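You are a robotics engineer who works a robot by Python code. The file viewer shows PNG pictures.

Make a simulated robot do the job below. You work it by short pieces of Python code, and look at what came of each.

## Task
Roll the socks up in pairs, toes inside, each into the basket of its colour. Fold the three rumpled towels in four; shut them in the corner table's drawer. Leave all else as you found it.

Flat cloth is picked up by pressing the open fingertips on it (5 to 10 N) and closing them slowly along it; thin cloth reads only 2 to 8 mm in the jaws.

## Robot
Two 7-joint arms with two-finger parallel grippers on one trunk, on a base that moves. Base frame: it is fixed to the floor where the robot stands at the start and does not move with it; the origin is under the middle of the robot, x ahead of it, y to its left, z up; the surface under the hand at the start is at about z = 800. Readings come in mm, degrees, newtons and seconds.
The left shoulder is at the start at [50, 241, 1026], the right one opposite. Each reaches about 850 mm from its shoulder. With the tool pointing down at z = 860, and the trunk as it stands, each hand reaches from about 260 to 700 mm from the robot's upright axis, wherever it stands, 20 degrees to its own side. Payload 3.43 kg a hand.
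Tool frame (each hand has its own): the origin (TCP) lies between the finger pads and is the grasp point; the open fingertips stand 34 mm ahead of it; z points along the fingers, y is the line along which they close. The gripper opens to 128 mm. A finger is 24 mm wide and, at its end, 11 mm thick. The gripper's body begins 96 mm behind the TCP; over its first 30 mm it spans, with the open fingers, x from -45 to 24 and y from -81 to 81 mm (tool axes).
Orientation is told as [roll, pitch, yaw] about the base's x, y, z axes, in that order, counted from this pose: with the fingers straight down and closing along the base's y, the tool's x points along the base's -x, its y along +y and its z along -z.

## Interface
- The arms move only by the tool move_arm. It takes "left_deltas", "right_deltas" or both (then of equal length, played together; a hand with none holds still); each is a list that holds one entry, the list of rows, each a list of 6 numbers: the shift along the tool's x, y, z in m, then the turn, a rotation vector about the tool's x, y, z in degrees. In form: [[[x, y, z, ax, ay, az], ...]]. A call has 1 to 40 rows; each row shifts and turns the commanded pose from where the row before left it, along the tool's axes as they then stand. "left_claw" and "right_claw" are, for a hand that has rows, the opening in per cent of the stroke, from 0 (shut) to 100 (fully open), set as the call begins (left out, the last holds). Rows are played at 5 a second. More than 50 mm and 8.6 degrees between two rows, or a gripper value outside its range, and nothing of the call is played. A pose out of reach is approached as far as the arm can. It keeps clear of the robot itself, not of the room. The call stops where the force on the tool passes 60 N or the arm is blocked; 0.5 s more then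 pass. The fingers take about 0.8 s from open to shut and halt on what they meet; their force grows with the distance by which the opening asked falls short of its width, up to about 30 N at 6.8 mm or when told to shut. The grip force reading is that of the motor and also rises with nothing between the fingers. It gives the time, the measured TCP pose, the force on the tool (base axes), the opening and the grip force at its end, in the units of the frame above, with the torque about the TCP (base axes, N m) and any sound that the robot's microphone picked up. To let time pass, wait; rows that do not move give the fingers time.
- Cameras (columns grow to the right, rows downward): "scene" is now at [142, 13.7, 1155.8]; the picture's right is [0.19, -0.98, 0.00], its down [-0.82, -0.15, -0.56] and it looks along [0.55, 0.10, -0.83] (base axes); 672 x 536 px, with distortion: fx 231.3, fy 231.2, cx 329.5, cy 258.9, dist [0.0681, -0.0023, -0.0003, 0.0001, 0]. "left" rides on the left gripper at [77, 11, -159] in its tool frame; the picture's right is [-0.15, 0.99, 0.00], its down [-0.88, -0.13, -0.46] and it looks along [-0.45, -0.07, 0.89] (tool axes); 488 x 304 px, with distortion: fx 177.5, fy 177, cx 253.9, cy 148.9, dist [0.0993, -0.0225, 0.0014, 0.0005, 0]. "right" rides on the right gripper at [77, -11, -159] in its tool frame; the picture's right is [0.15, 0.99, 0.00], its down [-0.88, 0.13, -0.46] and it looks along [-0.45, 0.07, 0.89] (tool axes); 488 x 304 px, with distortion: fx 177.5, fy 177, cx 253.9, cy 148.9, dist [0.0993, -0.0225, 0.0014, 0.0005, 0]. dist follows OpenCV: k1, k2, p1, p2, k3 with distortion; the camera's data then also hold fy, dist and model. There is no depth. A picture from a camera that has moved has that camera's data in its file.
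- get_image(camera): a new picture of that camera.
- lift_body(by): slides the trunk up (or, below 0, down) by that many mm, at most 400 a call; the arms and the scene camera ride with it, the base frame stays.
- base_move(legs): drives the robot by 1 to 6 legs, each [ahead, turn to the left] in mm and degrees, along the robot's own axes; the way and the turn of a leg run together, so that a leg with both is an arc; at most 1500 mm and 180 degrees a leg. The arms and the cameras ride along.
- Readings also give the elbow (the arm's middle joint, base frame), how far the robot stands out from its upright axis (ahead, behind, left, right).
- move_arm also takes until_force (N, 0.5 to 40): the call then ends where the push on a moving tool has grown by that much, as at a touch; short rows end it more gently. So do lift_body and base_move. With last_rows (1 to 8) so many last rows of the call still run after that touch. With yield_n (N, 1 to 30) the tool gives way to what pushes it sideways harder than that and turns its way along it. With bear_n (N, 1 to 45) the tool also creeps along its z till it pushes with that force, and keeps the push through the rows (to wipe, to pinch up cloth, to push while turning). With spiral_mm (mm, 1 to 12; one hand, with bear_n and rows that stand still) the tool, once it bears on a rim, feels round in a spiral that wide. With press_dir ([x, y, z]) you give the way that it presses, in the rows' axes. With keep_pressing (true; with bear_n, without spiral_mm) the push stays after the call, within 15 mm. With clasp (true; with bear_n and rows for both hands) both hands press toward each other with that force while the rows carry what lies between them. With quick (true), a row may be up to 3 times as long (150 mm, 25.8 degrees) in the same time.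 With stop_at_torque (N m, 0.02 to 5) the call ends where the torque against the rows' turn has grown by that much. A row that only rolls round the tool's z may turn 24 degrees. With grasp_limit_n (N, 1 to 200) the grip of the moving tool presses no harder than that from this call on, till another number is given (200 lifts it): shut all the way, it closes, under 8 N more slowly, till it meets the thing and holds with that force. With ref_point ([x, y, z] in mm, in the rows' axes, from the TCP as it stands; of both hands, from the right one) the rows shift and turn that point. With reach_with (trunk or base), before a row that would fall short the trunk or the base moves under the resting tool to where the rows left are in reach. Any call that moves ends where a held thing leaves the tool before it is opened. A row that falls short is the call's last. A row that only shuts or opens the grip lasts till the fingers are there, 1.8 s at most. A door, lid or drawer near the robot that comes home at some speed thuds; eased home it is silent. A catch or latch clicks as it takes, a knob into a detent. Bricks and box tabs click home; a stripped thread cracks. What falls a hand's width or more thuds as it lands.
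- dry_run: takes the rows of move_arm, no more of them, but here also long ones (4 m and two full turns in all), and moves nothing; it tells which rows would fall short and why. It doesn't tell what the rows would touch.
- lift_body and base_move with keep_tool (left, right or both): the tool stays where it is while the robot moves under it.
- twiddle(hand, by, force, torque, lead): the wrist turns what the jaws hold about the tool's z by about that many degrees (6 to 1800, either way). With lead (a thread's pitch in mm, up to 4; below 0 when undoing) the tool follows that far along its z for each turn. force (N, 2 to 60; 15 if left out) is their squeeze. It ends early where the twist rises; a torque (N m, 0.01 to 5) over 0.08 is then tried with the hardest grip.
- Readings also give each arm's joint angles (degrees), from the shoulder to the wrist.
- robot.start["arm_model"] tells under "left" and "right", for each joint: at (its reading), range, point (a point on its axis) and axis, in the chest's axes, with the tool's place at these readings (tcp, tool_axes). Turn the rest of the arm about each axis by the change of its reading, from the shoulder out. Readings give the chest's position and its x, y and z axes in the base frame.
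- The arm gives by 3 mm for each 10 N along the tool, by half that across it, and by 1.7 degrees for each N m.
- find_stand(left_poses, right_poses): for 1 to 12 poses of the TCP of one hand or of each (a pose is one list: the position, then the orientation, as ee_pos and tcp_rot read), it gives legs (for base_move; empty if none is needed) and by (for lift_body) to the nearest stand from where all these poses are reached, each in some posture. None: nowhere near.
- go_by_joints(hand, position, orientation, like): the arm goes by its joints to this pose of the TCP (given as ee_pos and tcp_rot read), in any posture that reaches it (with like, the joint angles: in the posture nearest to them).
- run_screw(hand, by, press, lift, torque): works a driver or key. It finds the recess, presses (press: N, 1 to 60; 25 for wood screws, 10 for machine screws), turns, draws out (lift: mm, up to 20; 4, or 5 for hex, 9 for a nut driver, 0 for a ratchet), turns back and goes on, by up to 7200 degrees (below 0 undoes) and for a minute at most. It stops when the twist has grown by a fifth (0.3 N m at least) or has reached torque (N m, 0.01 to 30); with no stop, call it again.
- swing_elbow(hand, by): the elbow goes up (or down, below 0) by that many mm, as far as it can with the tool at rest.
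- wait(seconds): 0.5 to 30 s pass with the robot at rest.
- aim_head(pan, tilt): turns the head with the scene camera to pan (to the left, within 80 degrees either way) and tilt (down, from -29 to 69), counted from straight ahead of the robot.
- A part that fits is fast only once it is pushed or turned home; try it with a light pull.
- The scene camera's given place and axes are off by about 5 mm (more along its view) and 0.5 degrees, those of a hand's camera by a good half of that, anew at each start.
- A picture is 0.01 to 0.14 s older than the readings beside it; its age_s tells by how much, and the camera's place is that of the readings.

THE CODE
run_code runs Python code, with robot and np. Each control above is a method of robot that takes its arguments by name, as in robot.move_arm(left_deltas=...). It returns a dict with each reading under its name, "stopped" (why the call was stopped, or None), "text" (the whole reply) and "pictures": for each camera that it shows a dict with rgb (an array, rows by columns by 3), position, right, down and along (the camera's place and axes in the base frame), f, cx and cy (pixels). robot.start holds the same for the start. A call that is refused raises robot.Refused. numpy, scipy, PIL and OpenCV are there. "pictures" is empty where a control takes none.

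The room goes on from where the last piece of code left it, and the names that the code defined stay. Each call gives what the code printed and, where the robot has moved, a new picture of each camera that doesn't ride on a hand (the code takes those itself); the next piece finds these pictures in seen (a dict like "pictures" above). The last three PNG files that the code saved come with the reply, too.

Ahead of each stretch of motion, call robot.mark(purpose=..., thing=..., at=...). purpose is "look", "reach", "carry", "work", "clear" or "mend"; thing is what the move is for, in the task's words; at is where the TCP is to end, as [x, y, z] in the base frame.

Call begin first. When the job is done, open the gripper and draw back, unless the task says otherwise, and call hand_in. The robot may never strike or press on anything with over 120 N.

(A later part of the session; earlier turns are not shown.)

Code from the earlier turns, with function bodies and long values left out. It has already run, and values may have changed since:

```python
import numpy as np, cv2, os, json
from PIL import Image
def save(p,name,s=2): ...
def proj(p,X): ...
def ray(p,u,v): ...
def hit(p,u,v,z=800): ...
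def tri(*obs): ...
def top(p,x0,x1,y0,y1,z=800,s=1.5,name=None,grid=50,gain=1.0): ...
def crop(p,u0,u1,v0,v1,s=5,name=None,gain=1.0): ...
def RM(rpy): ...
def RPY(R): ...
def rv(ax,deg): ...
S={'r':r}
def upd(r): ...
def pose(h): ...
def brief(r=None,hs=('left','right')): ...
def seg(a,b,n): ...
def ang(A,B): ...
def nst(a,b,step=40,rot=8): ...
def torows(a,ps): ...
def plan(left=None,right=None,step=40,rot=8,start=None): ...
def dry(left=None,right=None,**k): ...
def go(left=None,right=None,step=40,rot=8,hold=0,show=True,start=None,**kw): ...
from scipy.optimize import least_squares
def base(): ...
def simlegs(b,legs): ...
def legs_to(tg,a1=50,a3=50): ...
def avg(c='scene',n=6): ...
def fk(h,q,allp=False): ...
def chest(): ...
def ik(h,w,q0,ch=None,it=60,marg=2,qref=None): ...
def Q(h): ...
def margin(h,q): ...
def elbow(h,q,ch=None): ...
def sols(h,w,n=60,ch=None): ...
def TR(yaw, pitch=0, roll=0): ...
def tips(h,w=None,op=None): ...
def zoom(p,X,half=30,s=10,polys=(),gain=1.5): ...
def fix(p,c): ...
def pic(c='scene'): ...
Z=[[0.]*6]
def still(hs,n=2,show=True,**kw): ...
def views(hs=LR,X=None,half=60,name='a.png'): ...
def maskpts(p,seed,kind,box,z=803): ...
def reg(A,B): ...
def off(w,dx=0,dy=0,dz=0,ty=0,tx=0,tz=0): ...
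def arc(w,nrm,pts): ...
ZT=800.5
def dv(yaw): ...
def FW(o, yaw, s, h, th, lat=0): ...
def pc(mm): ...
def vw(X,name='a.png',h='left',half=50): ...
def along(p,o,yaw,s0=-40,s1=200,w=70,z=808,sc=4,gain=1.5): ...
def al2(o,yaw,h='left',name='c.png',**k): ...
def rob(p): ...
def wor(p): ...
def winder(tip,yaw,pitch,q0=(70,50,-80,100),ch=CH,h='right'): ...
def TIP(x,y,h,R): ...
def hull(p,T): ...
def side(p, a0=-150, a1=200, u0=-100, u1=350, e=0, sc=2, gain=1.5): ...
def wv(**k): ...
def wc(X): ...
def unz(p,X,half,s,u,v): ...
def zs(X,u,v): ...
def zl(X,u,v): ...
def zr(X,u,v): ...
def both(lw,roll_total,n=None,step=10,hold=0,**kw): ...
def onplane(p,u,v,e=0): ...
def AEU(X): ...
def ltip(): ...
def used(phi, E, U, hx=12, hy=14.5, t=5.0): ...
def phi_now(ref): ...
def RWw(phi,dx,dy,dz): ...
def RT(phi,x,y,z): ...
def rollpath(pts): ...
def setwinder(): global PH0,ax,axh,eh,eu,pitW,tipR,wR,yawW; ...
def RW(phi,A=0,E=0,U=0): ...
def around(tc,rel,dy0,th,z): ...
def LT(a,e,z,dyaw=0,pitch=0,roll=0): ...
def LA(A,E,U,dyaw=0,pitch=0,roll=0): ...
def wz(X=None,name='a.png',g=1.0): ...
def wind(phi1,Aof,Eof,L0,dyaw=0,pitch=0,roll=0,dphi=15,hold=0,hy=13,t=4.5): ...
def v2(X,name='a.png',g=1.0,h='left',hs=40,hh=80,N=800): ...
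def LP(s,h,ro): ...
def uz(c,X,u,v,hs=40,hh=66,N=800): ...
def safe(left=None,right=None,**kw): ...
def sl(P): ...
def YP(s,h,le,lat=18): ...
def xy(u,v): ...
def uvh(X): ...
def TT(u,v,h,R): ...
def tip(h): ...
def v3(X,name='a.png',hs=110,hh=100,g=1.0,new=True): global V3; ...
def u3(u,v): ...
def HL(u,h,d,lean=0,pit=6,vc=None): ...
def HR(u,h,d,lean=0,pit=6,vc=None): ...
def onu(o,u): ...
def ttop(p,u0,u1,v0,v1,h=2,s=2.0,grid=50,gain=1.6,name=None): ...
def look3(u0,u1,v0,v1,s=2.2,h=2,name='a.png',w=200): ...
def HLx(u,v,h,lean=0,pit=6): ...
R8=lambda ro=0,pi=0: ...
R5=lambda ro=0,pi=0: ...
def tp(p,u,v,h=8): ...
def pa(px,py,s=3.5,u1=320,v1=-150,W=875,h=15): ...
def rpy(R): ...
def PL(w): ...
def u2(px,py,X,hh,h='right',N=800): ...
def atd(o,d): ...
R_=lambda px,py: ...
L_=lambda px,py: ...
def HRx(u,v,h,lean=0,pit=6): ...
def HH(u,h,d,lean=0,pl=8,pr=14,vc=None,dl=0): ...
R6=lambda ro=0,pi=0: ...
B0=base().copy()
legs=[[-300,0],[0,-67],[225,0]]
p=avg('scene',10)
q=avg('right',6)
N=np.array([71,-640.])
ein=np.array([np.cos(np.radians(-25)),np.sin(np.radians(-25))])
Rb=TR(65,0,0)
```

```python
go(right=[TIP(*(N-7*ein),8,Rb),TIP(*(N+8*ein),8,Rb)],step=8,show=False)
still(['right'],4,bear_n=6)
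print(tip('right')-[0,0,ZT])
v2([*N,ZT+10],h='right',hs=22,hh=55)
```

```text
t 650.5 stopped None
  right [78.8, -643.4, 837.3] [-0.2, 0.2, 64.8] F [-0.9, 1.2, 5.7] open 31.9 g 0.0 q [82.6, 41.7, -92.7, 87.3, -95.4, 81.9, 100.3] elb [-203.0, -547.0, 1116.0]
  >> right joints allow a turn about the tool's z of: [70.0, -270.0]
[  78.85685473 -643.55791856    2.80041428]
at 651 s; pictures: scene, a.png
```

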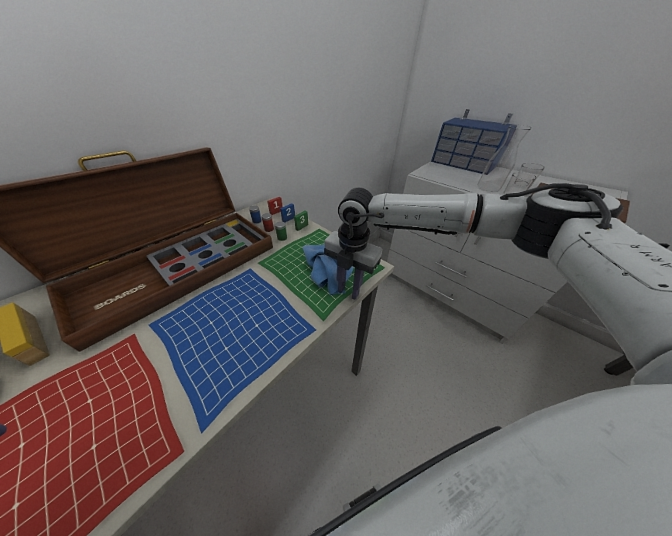

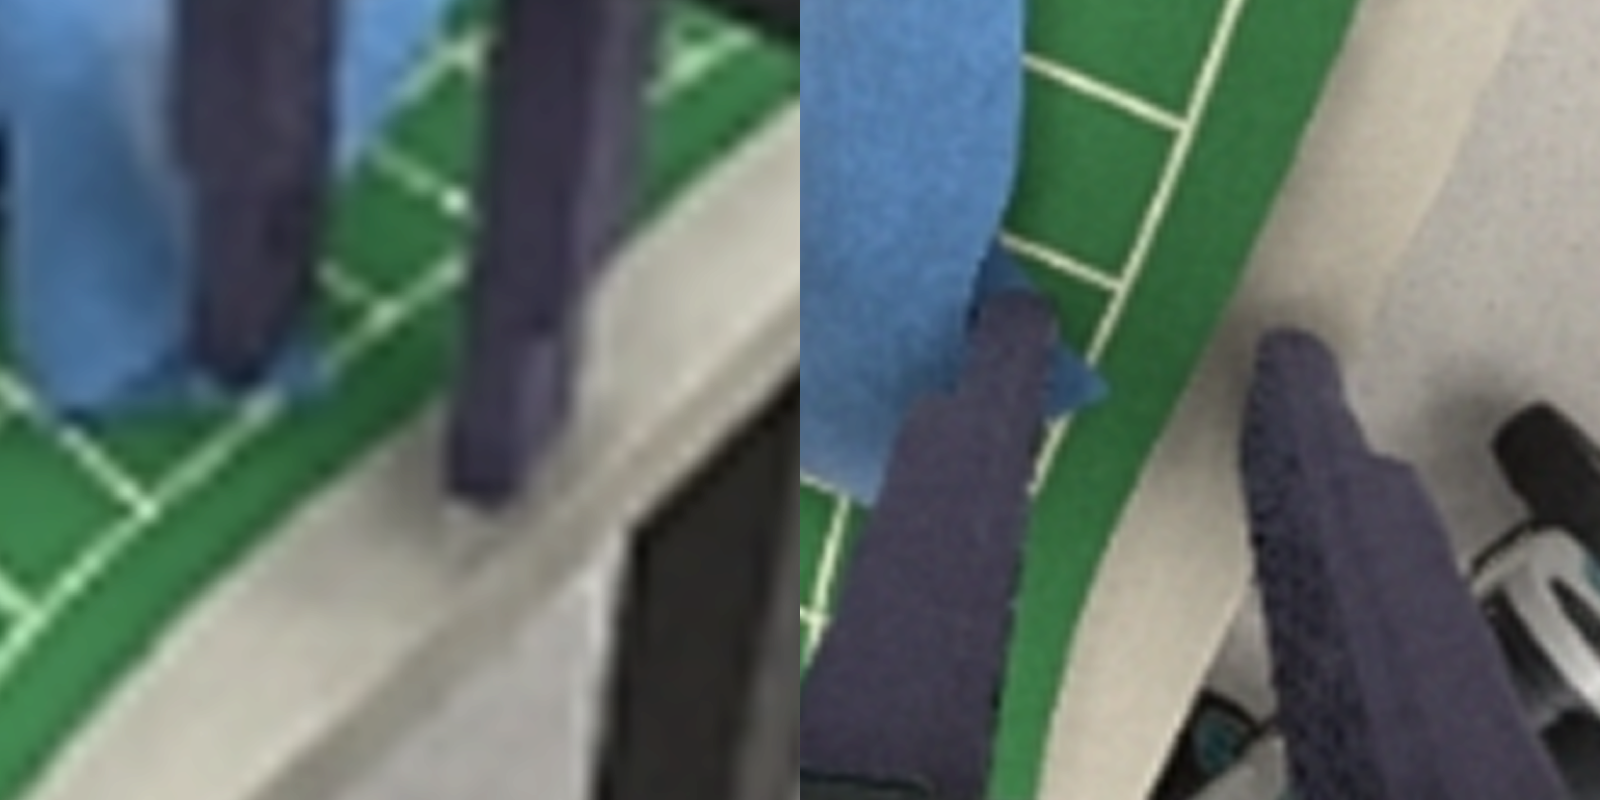

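```python
go(right=[TIP(*(N-20*ein),2.5,Rb)],step=7,show=False)
q1=pic('right')
go(right=[TIP(*(N-19*ein),8.5,Rb)],step=8,show=False)
v2([*N,ZT+10],h='right',hs=22,hh=55); brief(hs=['right'])
```

```text
t 652.7 stopped None
  right [52.2, -631.7, 840.0] [0.3, -0.1, 65.1] F [1.5, -0.5, -0.8] open 32.2 g 0.1 q [82.6, 46.8, -92.7, 93.3, -95.4, 82.6, 100.9] elb [-230.0, -541.0, 1118.0]
  >> right joints allow a turn about the tool's z of: [70.0, -270.0]
at 653 s; pictures: scene, a.png
```

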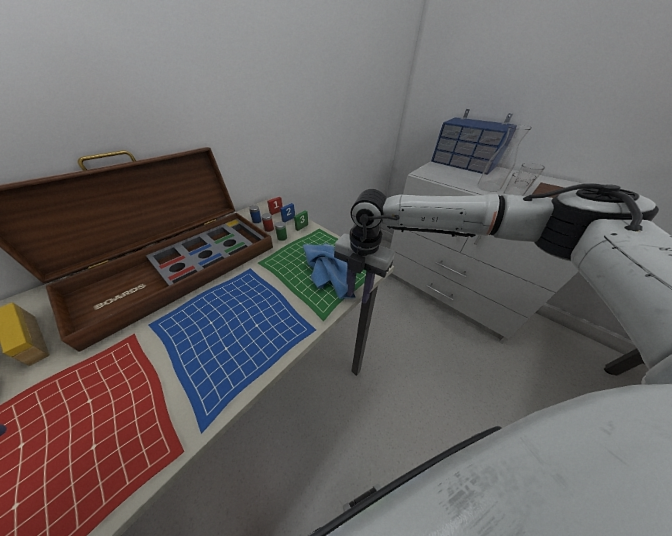

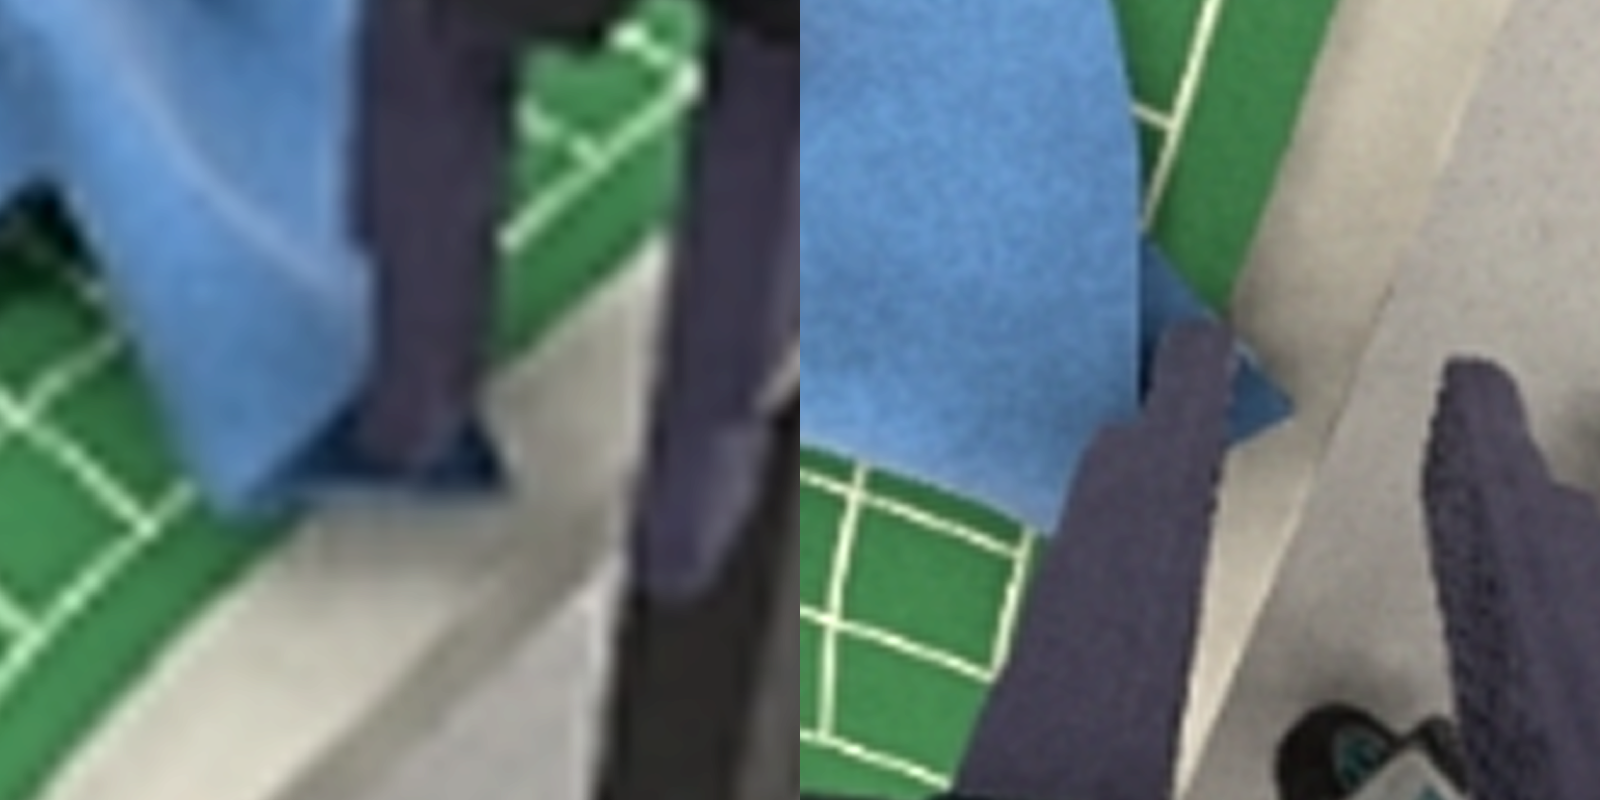

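```python
t0=tip('right')[:2]; c=t0+9.0*ein     # opening 28: inner face 11 mm further in
Rt=TR(63,0,-7.5)
go(right=[TIP(*(t0-1*ein),30,Rb),TIP(*c,30,Rt),TIP(*c,8,Rt)],step=[14,12,12],right_claw=pc(28),show=False)
still(['right'],4,bear_n=6)
print(tip('right')-[0,0,ZT])
v2([*c,ZT+10],h='right',hs=22,hh=55)
```

```text
t 655.4 stopped None
  right [57.7, -633.6, 838.2] [-7.1, 0.0, 62.9] F [0.0, -0.5, 2.7] open 28.2 g 0.0 q [80.5, 51.2, -91.0, 98.6, -99.0, 75.7, 104.4] elb [-253.0, -534.0, 1114.0]
  >> right joints allow a turn about the tool's z of: [70.0, -270.0]
[  61.44107499 -635.51440479    3.96071411]
at 656 s; pictures: scene, a.png
```

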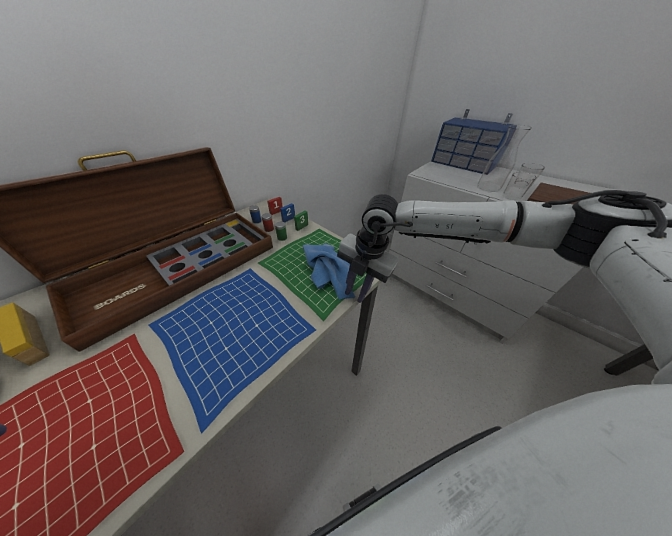

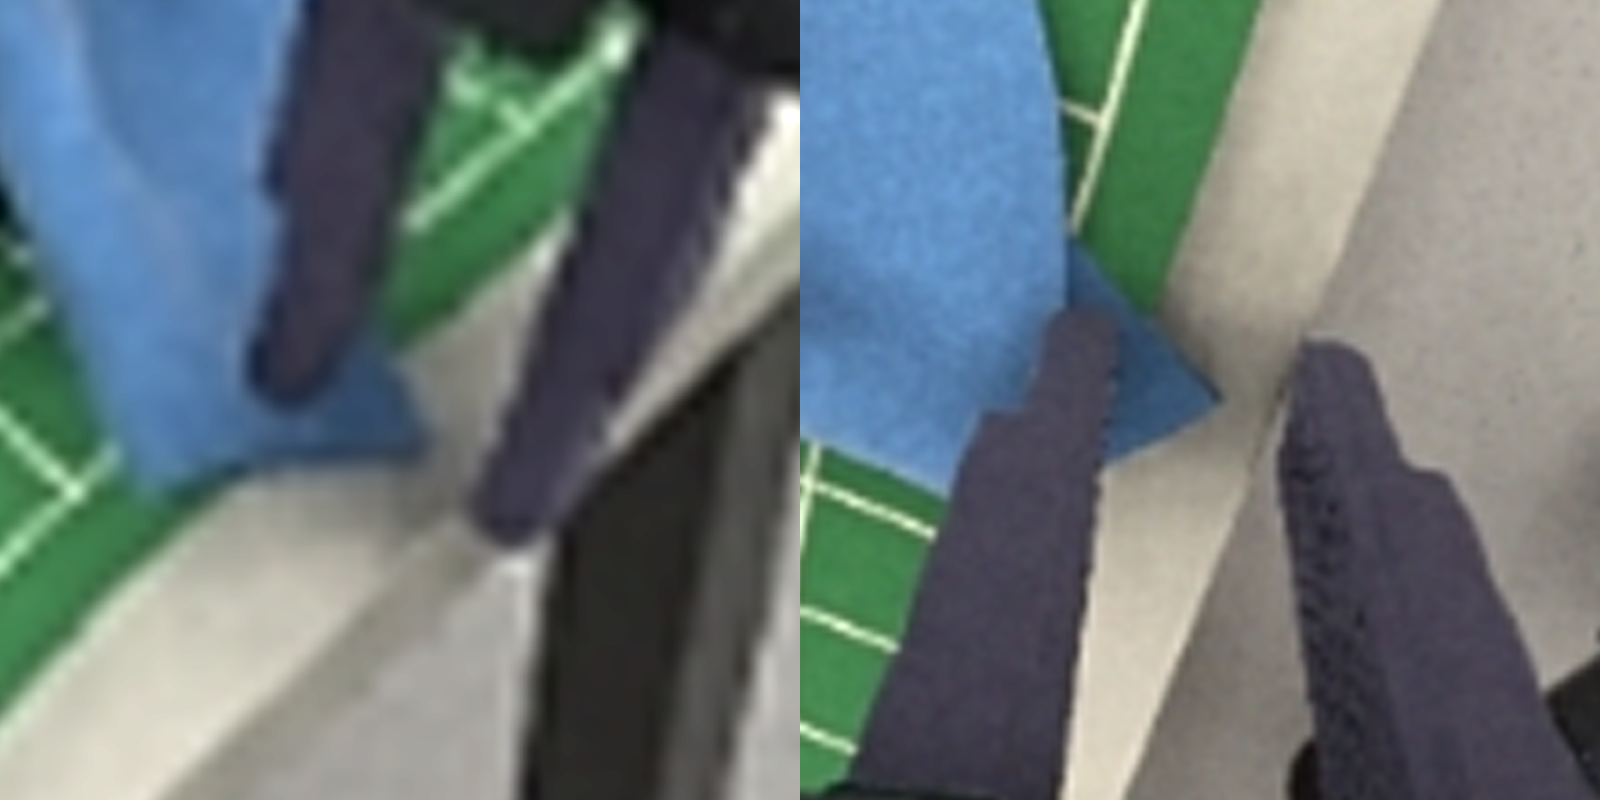

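```python
t0=tip('right')
go(right=[TIP(*(t0[:2]+8*ein),3.2,TR(63,0,-12))],step=1.6,right_claw=0,hold=4)
print(tip('right')-[0,0,ZT])
v2([*c,ZT+10],h='right',hs=22,hh=55)
```

```text
t 657.3 stopped None
  right [61.8, -635.3, 837.7] [-12.2, -0.1, 62.8] F [0.5, 0.8, 3.3] open 2.2 g 26.7 q [79.0, 54.0, -90.2, 101.7, -101.4, 70.6, 105.2] elb [-268.0, -528.0, 1111.0]
  >> right joints allow a turn about the tool's z of: [70.0, -270.0]
[  68.21700709 -638.53268126    3.96791021]
at 657 s; pictures: scene, a.png
```

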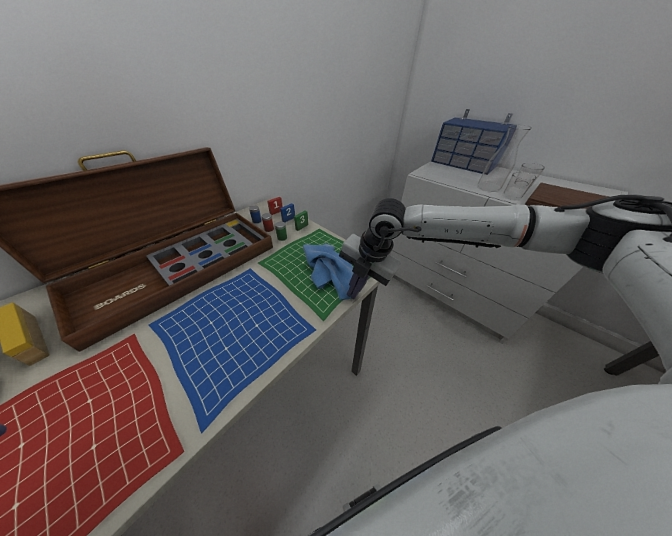

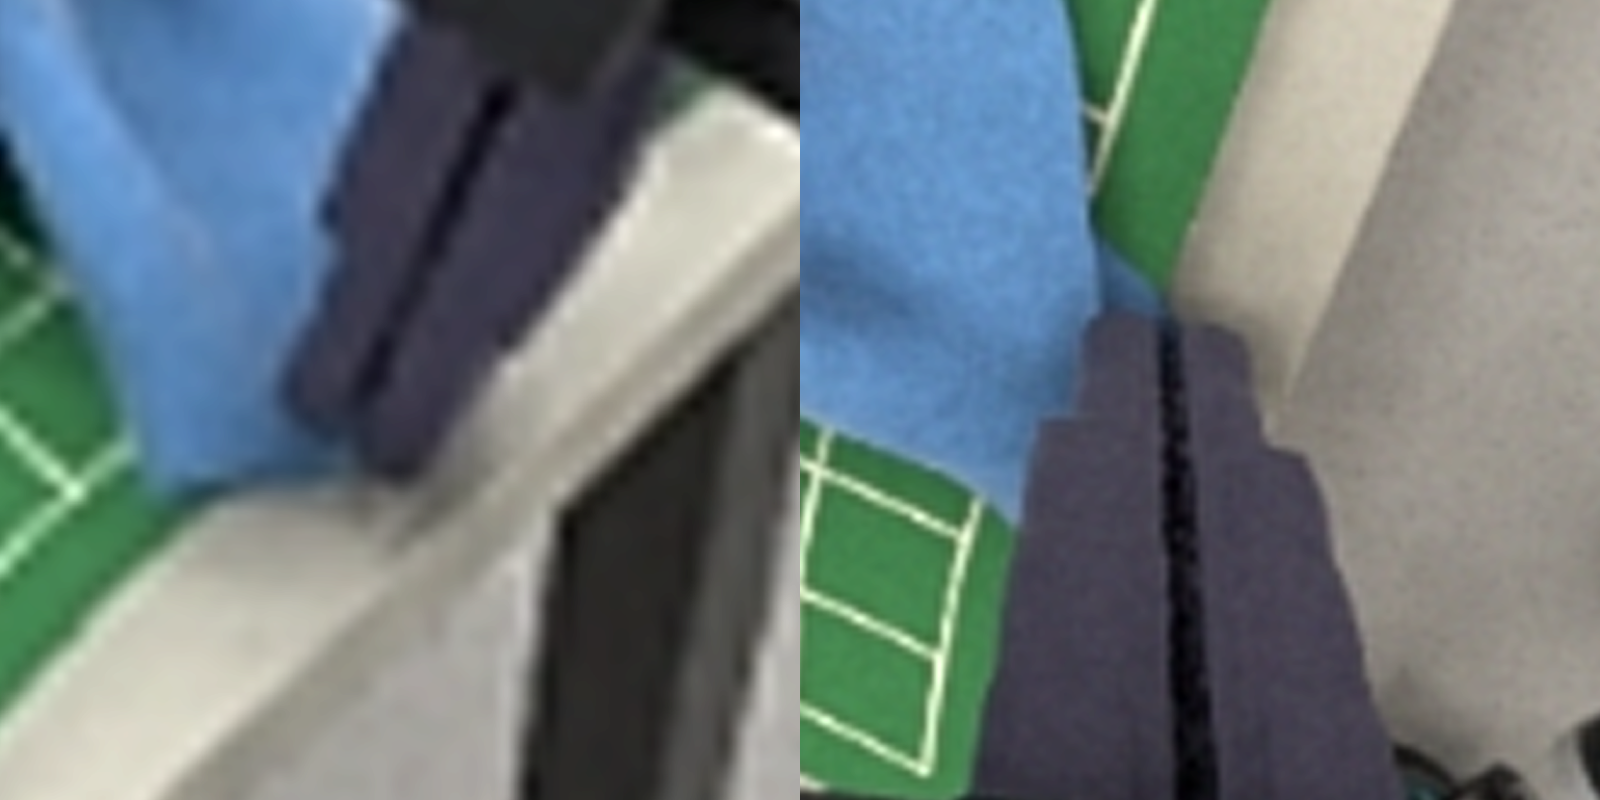

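```python
robot.mark(purpose='carry',thing='blue towel to the corner table',at=TIP(110,-640,430,TR(65))[0].round().tolist())
safe(right=[TIP(70,-639,30,TR(63,0,-8)),TIP(90,-650,130,TR(65,0,-5))],step=[10,25],grasp_limit_n=200,right_claw=0)
v2(tip('right')-[0,0,50],h='right',hs=45,hh=70)
```

```text
t 659.5 stopped stopped in row 8 (right hand): the held thing left the tool; the commanded pose is now the measured one
  right [87.9, -648.5, 963.8] [-5.0, 0.1, 65.1] F [-0.2, 0.2, 0.0] open 0.0 g 13.6 q [92.3, 43.9, -84.3, 90.3, -89.3, 92.4, 100.5] elb [-214.0, -546.0, 1160.0]
  >> right joints allow a turn about the tool's z of: [70.0, -270.0] | stopped in row 8 (right hand): the held thing left the tool; the commanded pose is now the measured one
at 660 s; pictures: scene, a.png
```

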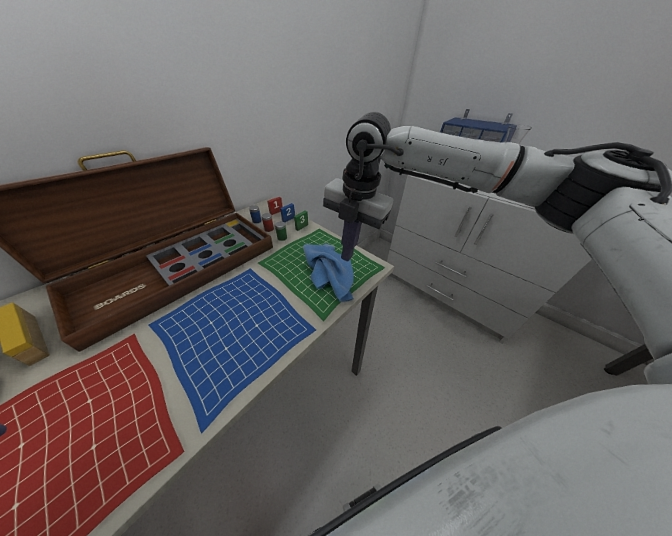

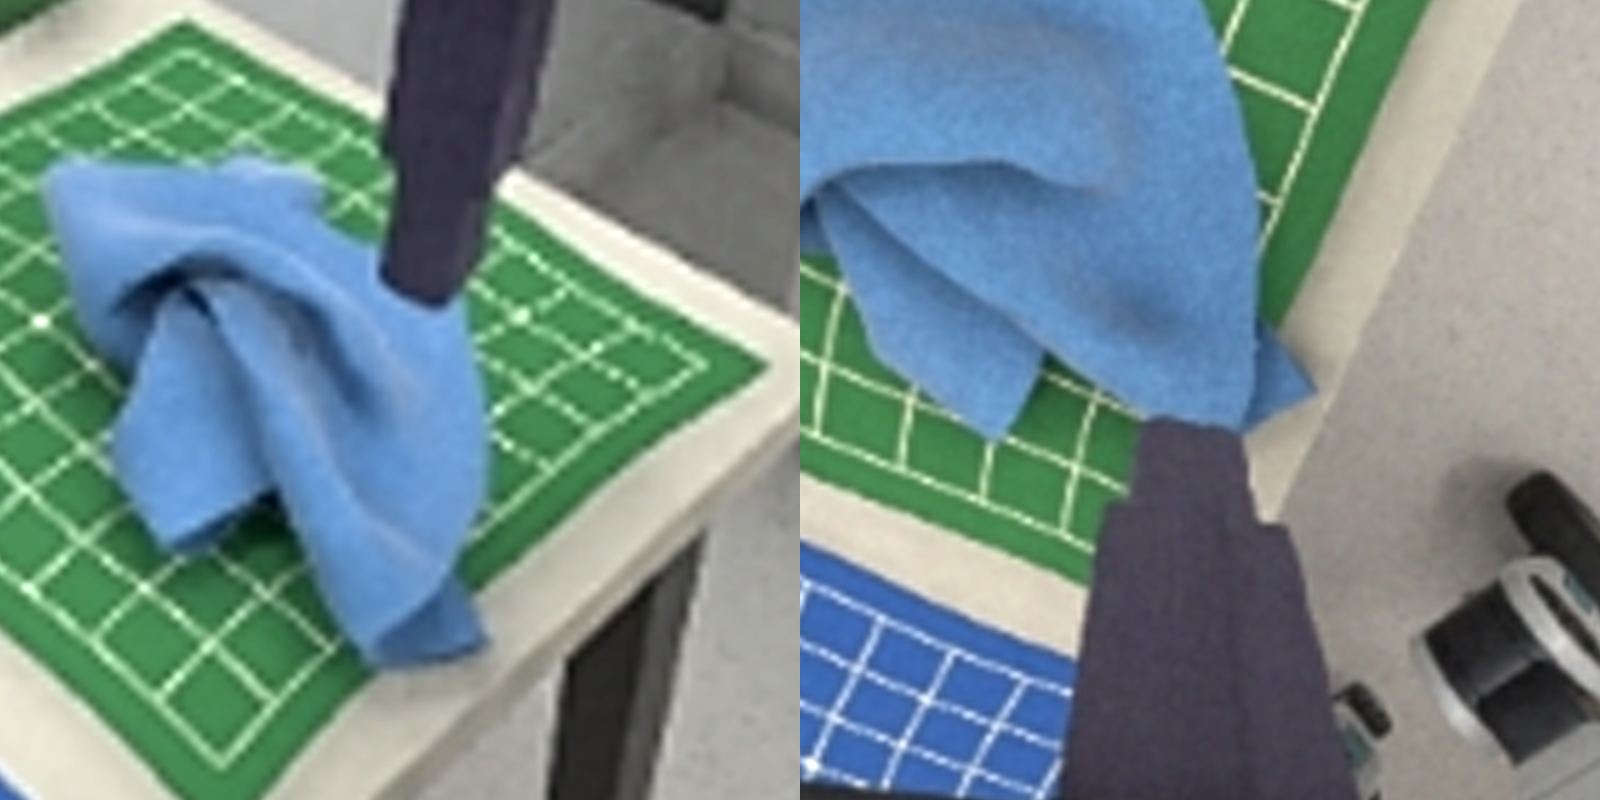

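```python
robot.mark(purpose='mend',thing='blue towel, the other free corner',at=[90,-800,840])
upd(robot.base_move(legs=[[0,24]],keep_tool='right')); brief(hs=['right']); print(base())
Rp=TR(135,0,0)
safe(right=[TIP(85,-795,100,Rp)],step=25,rot=8.5,right_claw=pc(42),grasp_limit_n=24)
q=avg('right',6); S['right']=q; qP=q; p=avg('scene',8); S['scene']=p
Image.fromarray(np.hstack([top(q,20,280,-900,-600,z=805,s=3,gain=1.5,grid=25),top(p,20,280,-900,-600,z=805,s=3,gain=1.6,grid=25)])).save('a.png')
```

```text
t 664.2 stopped None
  right [90.9, -648.0, 963.6] [-5.2, -0.1, 65.3] F [0.8, -0.7, 0.1] open 0.0 g 13.9 q [89.7, 85.5, -80.2, 113.7, -87.6, 93.7, 106.4] elb [-219.0, -577.0, 1152.0]
[ 31.2 -85.9 -36.6]
t 666.3 stopped None
  right [85.6, -794.8, 934.1] [-0.1, -0.1, 135.1] F [0.8, 0.9, 0.1] open 42.2 g 0.1 q [85.8, 71.1, -80.0, 72.6, -93.0, 95.4, 9.5] elb [-147.0, -606.0, 1143.0]
  >> right joints allow a turn about the tool's z of: [160.0, -180.0]
at 666 s; pictures: scene, a.png
```

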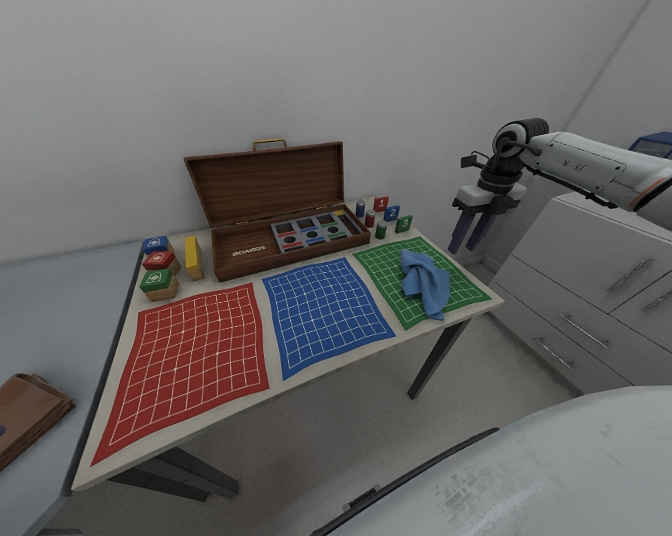

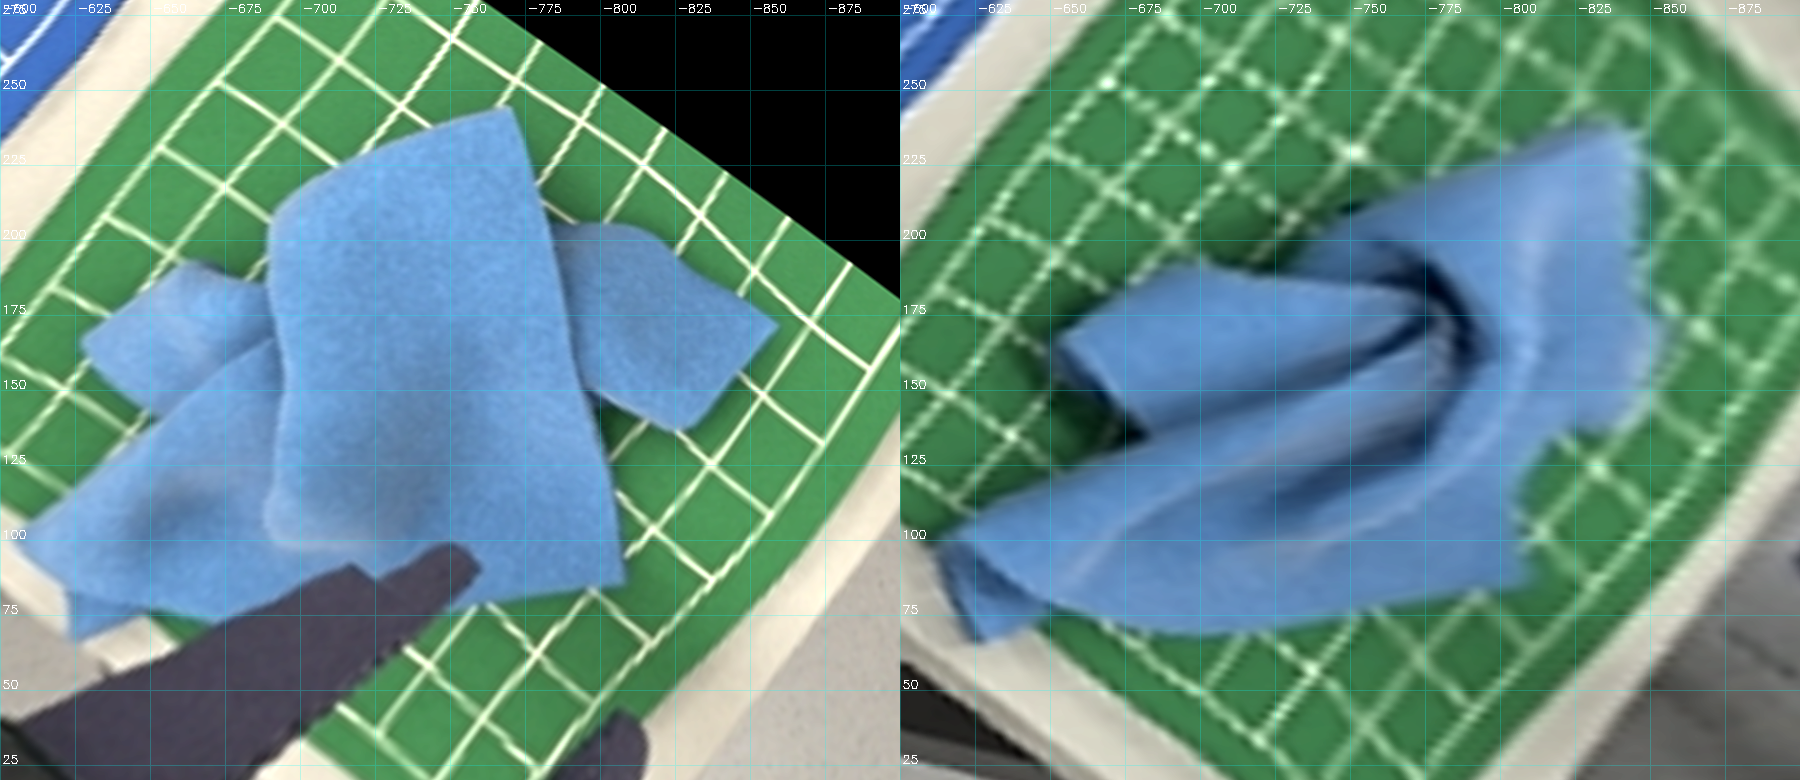

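```python
Pc=np.array([86,-808.]); ein=np.array([np.cos(np.radians(56)),np.sin(np.radians(56))]); Rp=TR(146,0,-1.5)
c=Pc+12*ein
safe(right=[TIP(*c,40,Rp),TIP(*c,6,Rp)],step=[22,12],right_claw=pc(40),show=False)
still(['right'],4,bear_n=7)
print(tip('right')-[0,0,ZT])
v2([*c,ZT+10],h='right',hs=22,hh=55)
```

```text
t 668.9 stopped None
  right [91.9, -798.9, 836.5] [-1.4, 0.2, 146.1] F [-1.1, 0.7, 6.7] open 39.1 g 0.1 q [78.0, 68.3, -87.1, 67.5, -89.4, 80.6, -3.9] elb [-134.0, -608.0, 1121.0]
  >> right joints allow a turn about the tool's z of: [170.0, -160.0]
[  92.46179378 -798.27668836    2.01035643]
at 669 s; pictures: scene, a.png
```

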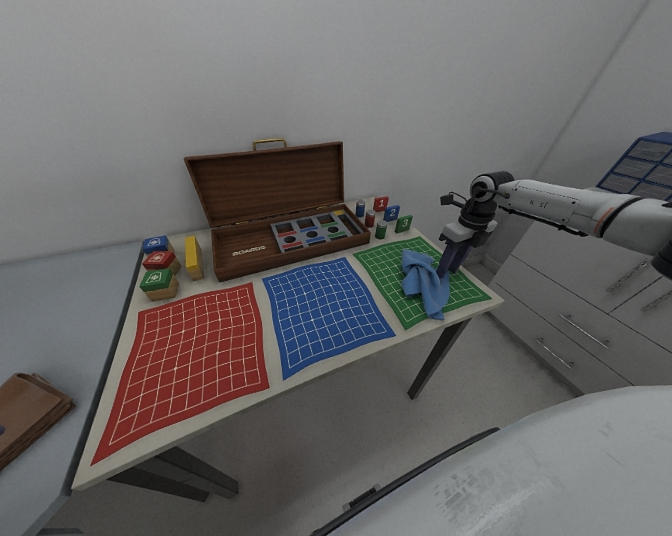

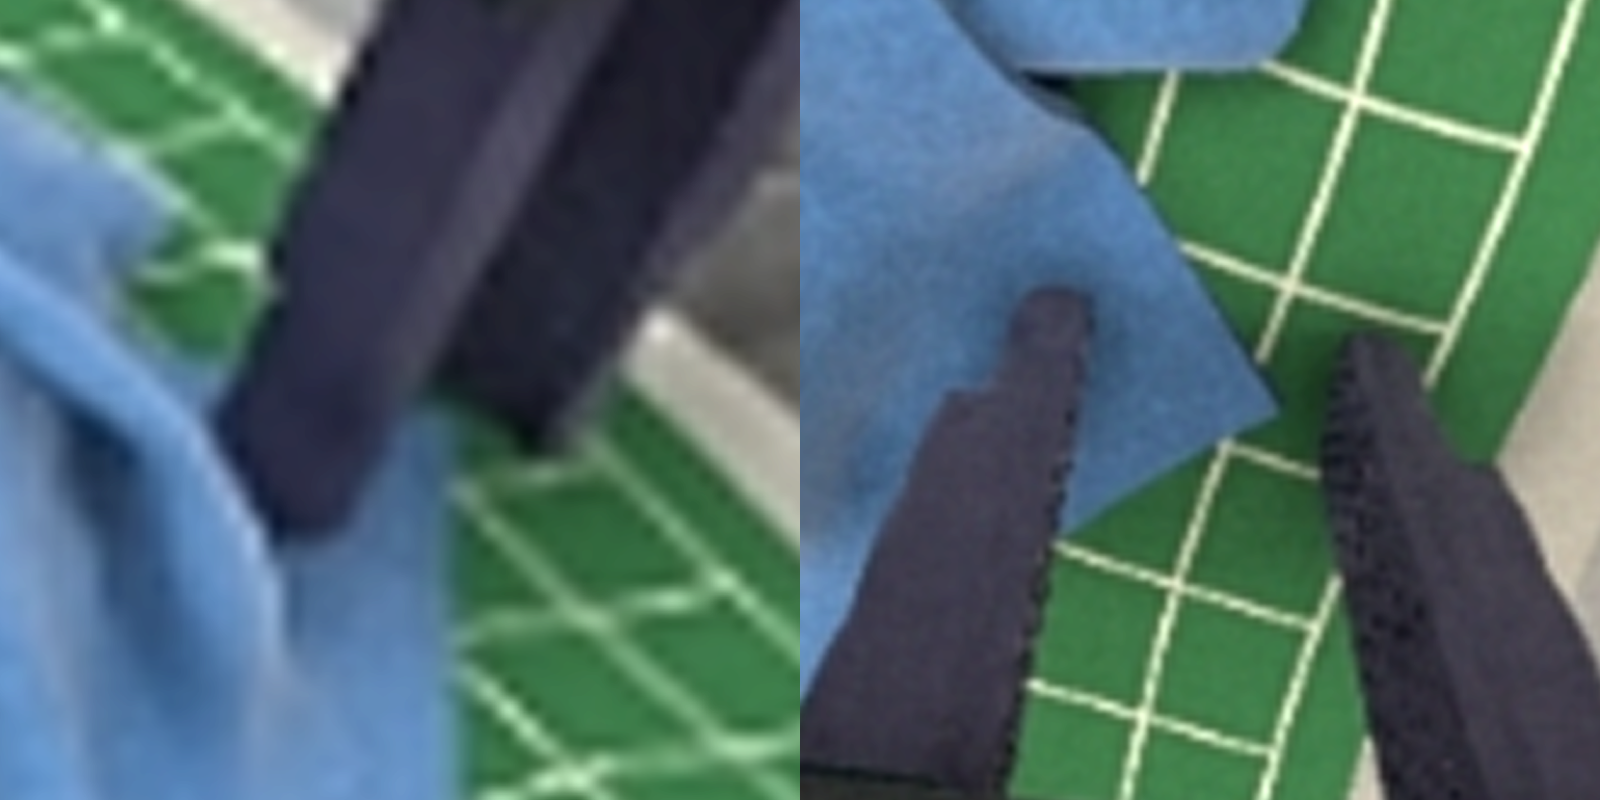

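```python
r=upd(robot.move_arm(right_deltas=[Z*7],bear_n=7,right_claw=0)); brief(r,['right'])
v2([*c,ZT+10],h='right',hs=22,hh=55)
```

```text
t 671.9 stopped None
  right [93.2, -798.8, 837.3] [-1.5, 0.3, 145.9] F [1.4, 2.0, 6.7] open 2.8 g 29.9 q [78.0, 68.3, -87.0, 67.5, -89.4, 80.6, -3.7] elb [-134.0, -608.0, 1121.0]
  >> right joints allow a turn about the tool's z of: [170.0, -160.0]
at 672 s; pictures: scene, a.png
```

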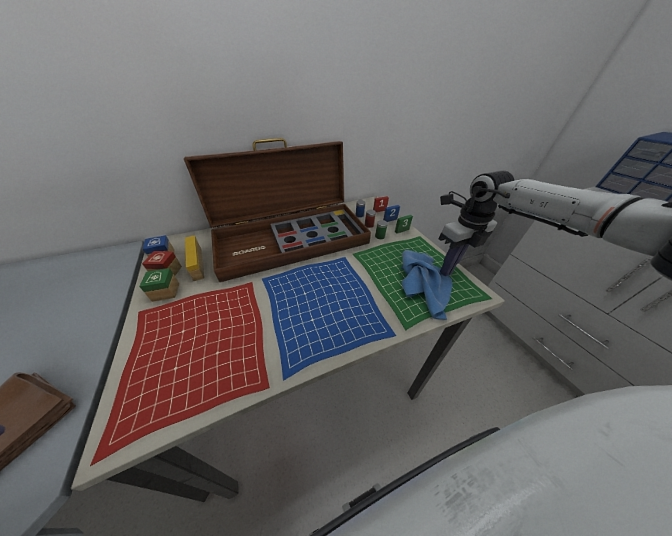

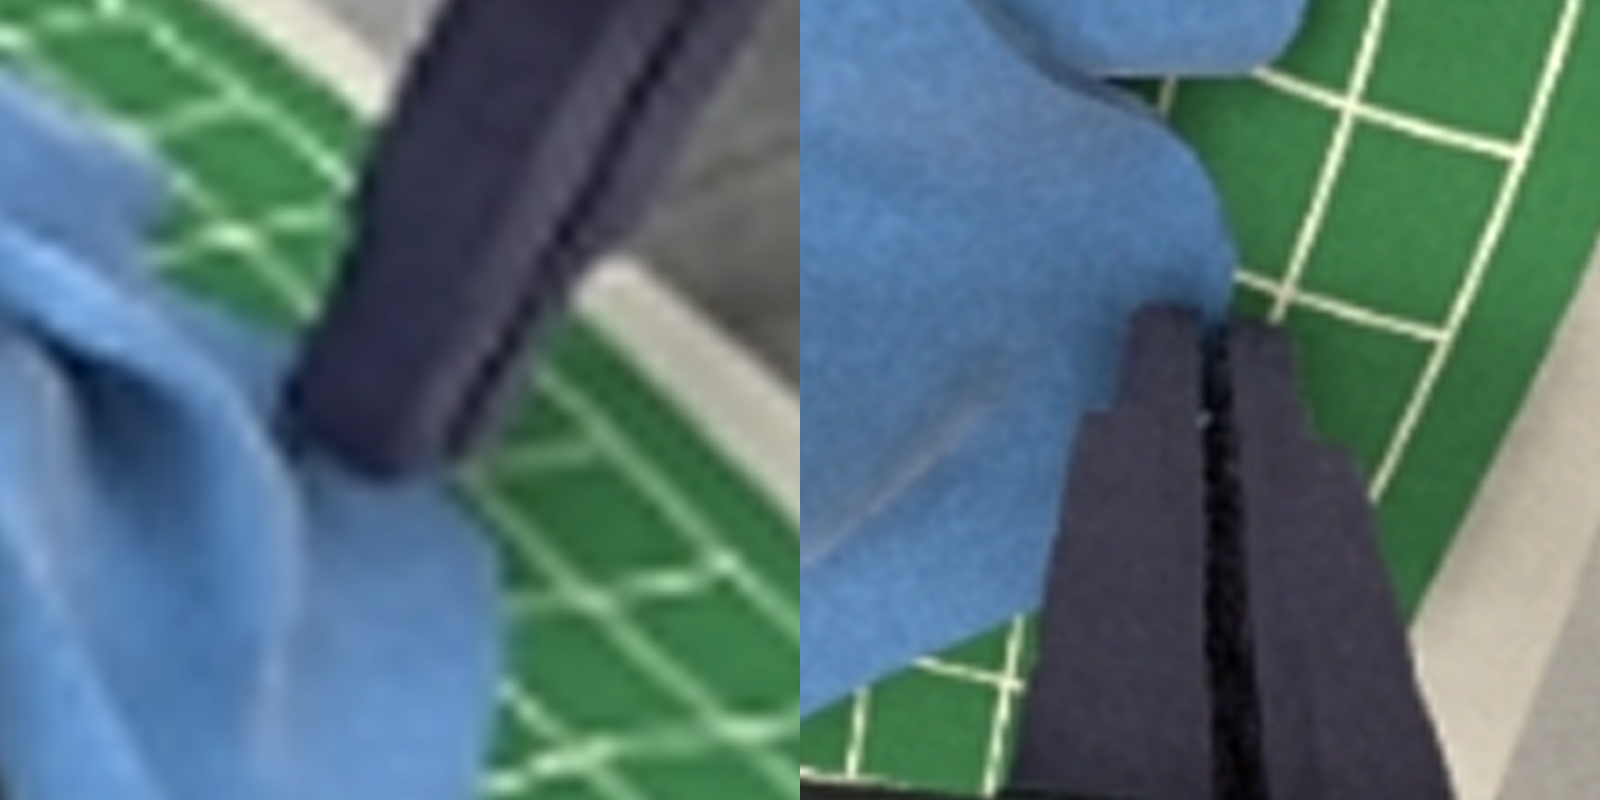

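```python
rw=[TIP(97,-792,40,TR(146,0,0)),TIP(112,-760,140,TR(148)),TIP(140,-710,280,TR(152)),TIP(205,-630,400,TR(158)),TIP(320,-490,450,TR(165))]
robot.mark(purpose='carry',thing='blue towel to the corner table',at=rw[-1][0].round().tolist())
safe(right=rw,step=[14,25,30,30,28],hold=2)
v3(tip('right')-[0,0,200],hs=110,hh=110)
```

```text
t 677.9 stopped None
  right [320.5, -490.2, 1278.1] [-0.1, -0.2, 164.8] F [-0.4, -0.1, 0.1] open 2.8 g 29.6 q [140.5, 14.5, -113.2, 51.0, -46.4, 114.5, 14.5] elb [54.0, -472.0, 1378.0]
  >> right joints allow a turn about the tool's z of: [170.0, -180.0]
at 679 s; pictures: scene, a.png
```

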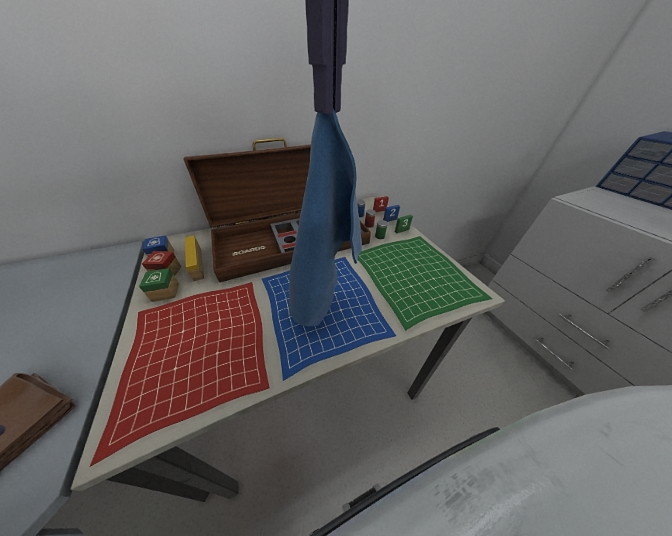

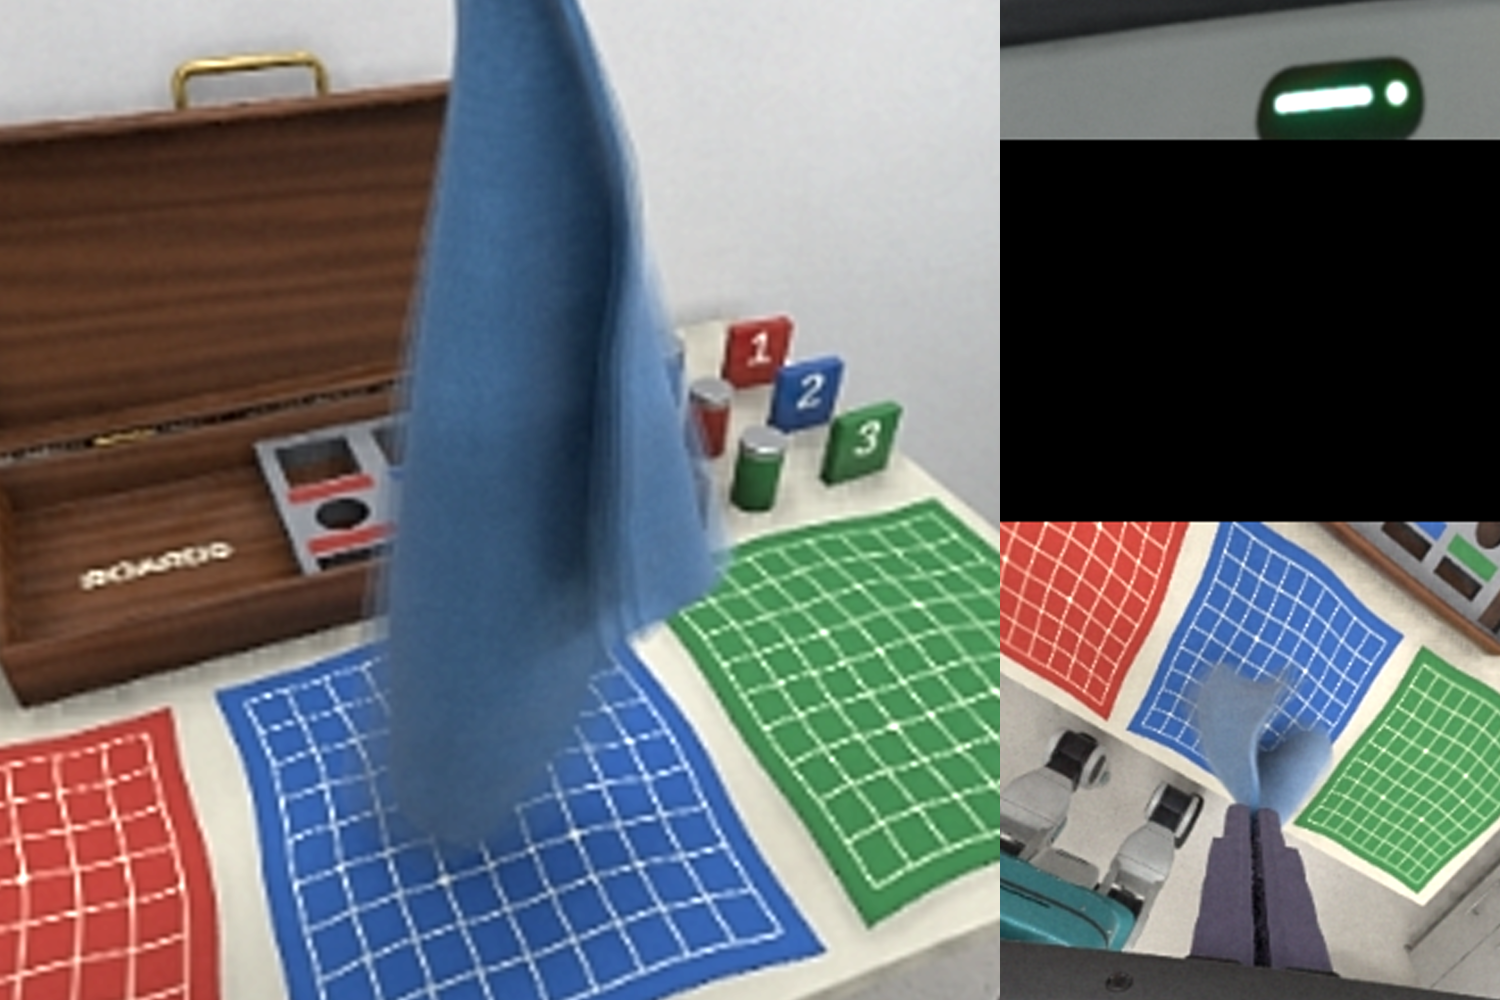

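```python
tg=np.r_[xy(-450,0),8.2]; b=base()
f=lambda z:[[-70,z[0]],[z[1],0],[0,tg[2]-b[2]-z[0]]]
s=least_squares(lambda z:(simlegs(b,f(z))-tg)[:2],[-55,-190]); legs=[[round(float(a),1),round(float(t),1)] for a,t in f(s.x)]
print(legs,simlegs(b,legs),tg)
robot.mark(purpose='carry',thing='blue towel to the corner table',at=list(np.r_[xy(25,-152),1278].round()))
upd(robot.base_move(legs=legs)); brief(); print(base(),uvh([*base()[:2],0]))
upd(robot.aim_head(pan=0,tilt=45))
print(uvh(tip('right')),uvh(tip('left')))
v3(tip('right')-[0,0,230],hs=110,hh=90)
```

```text
[[-70.0, -55.6], [-193.2, 0.0], [0.0, 100.4]] [  9.54338599 167.83791693   8.2       ] [  9.60069609 167.81697983   8.2       ]
t 687.2 stopped None
  left [315.5, 498.5, 1033.4] [-0.1, -0.2, -43.4] F [0.7, -1.3, 1.3] open 26.0 g 0.1 q [137.9, 61.5, -120.5, 122.3, 114.8, -89.7, 1.4] elb [90.0, 698.0, 1262.0]
  right [506.8, 99.5, 1278.0] [-0.1, -0.2, -148.1] F [0.1, 0.6, -0.2] open 2.5 g 30.0 q [140.4, 14.6, -113.0, 51.1, -46.6, 114.6, 14.1] elb [311.0, -82.0, 1377.0]
[ 12.5 169.1   9.7] [-446.9    0.9 -800.5]
[  32.3 -138.2  443.5] [-100.2  283.8  198.9]
at 689 s; pictures: scene, a.png
```

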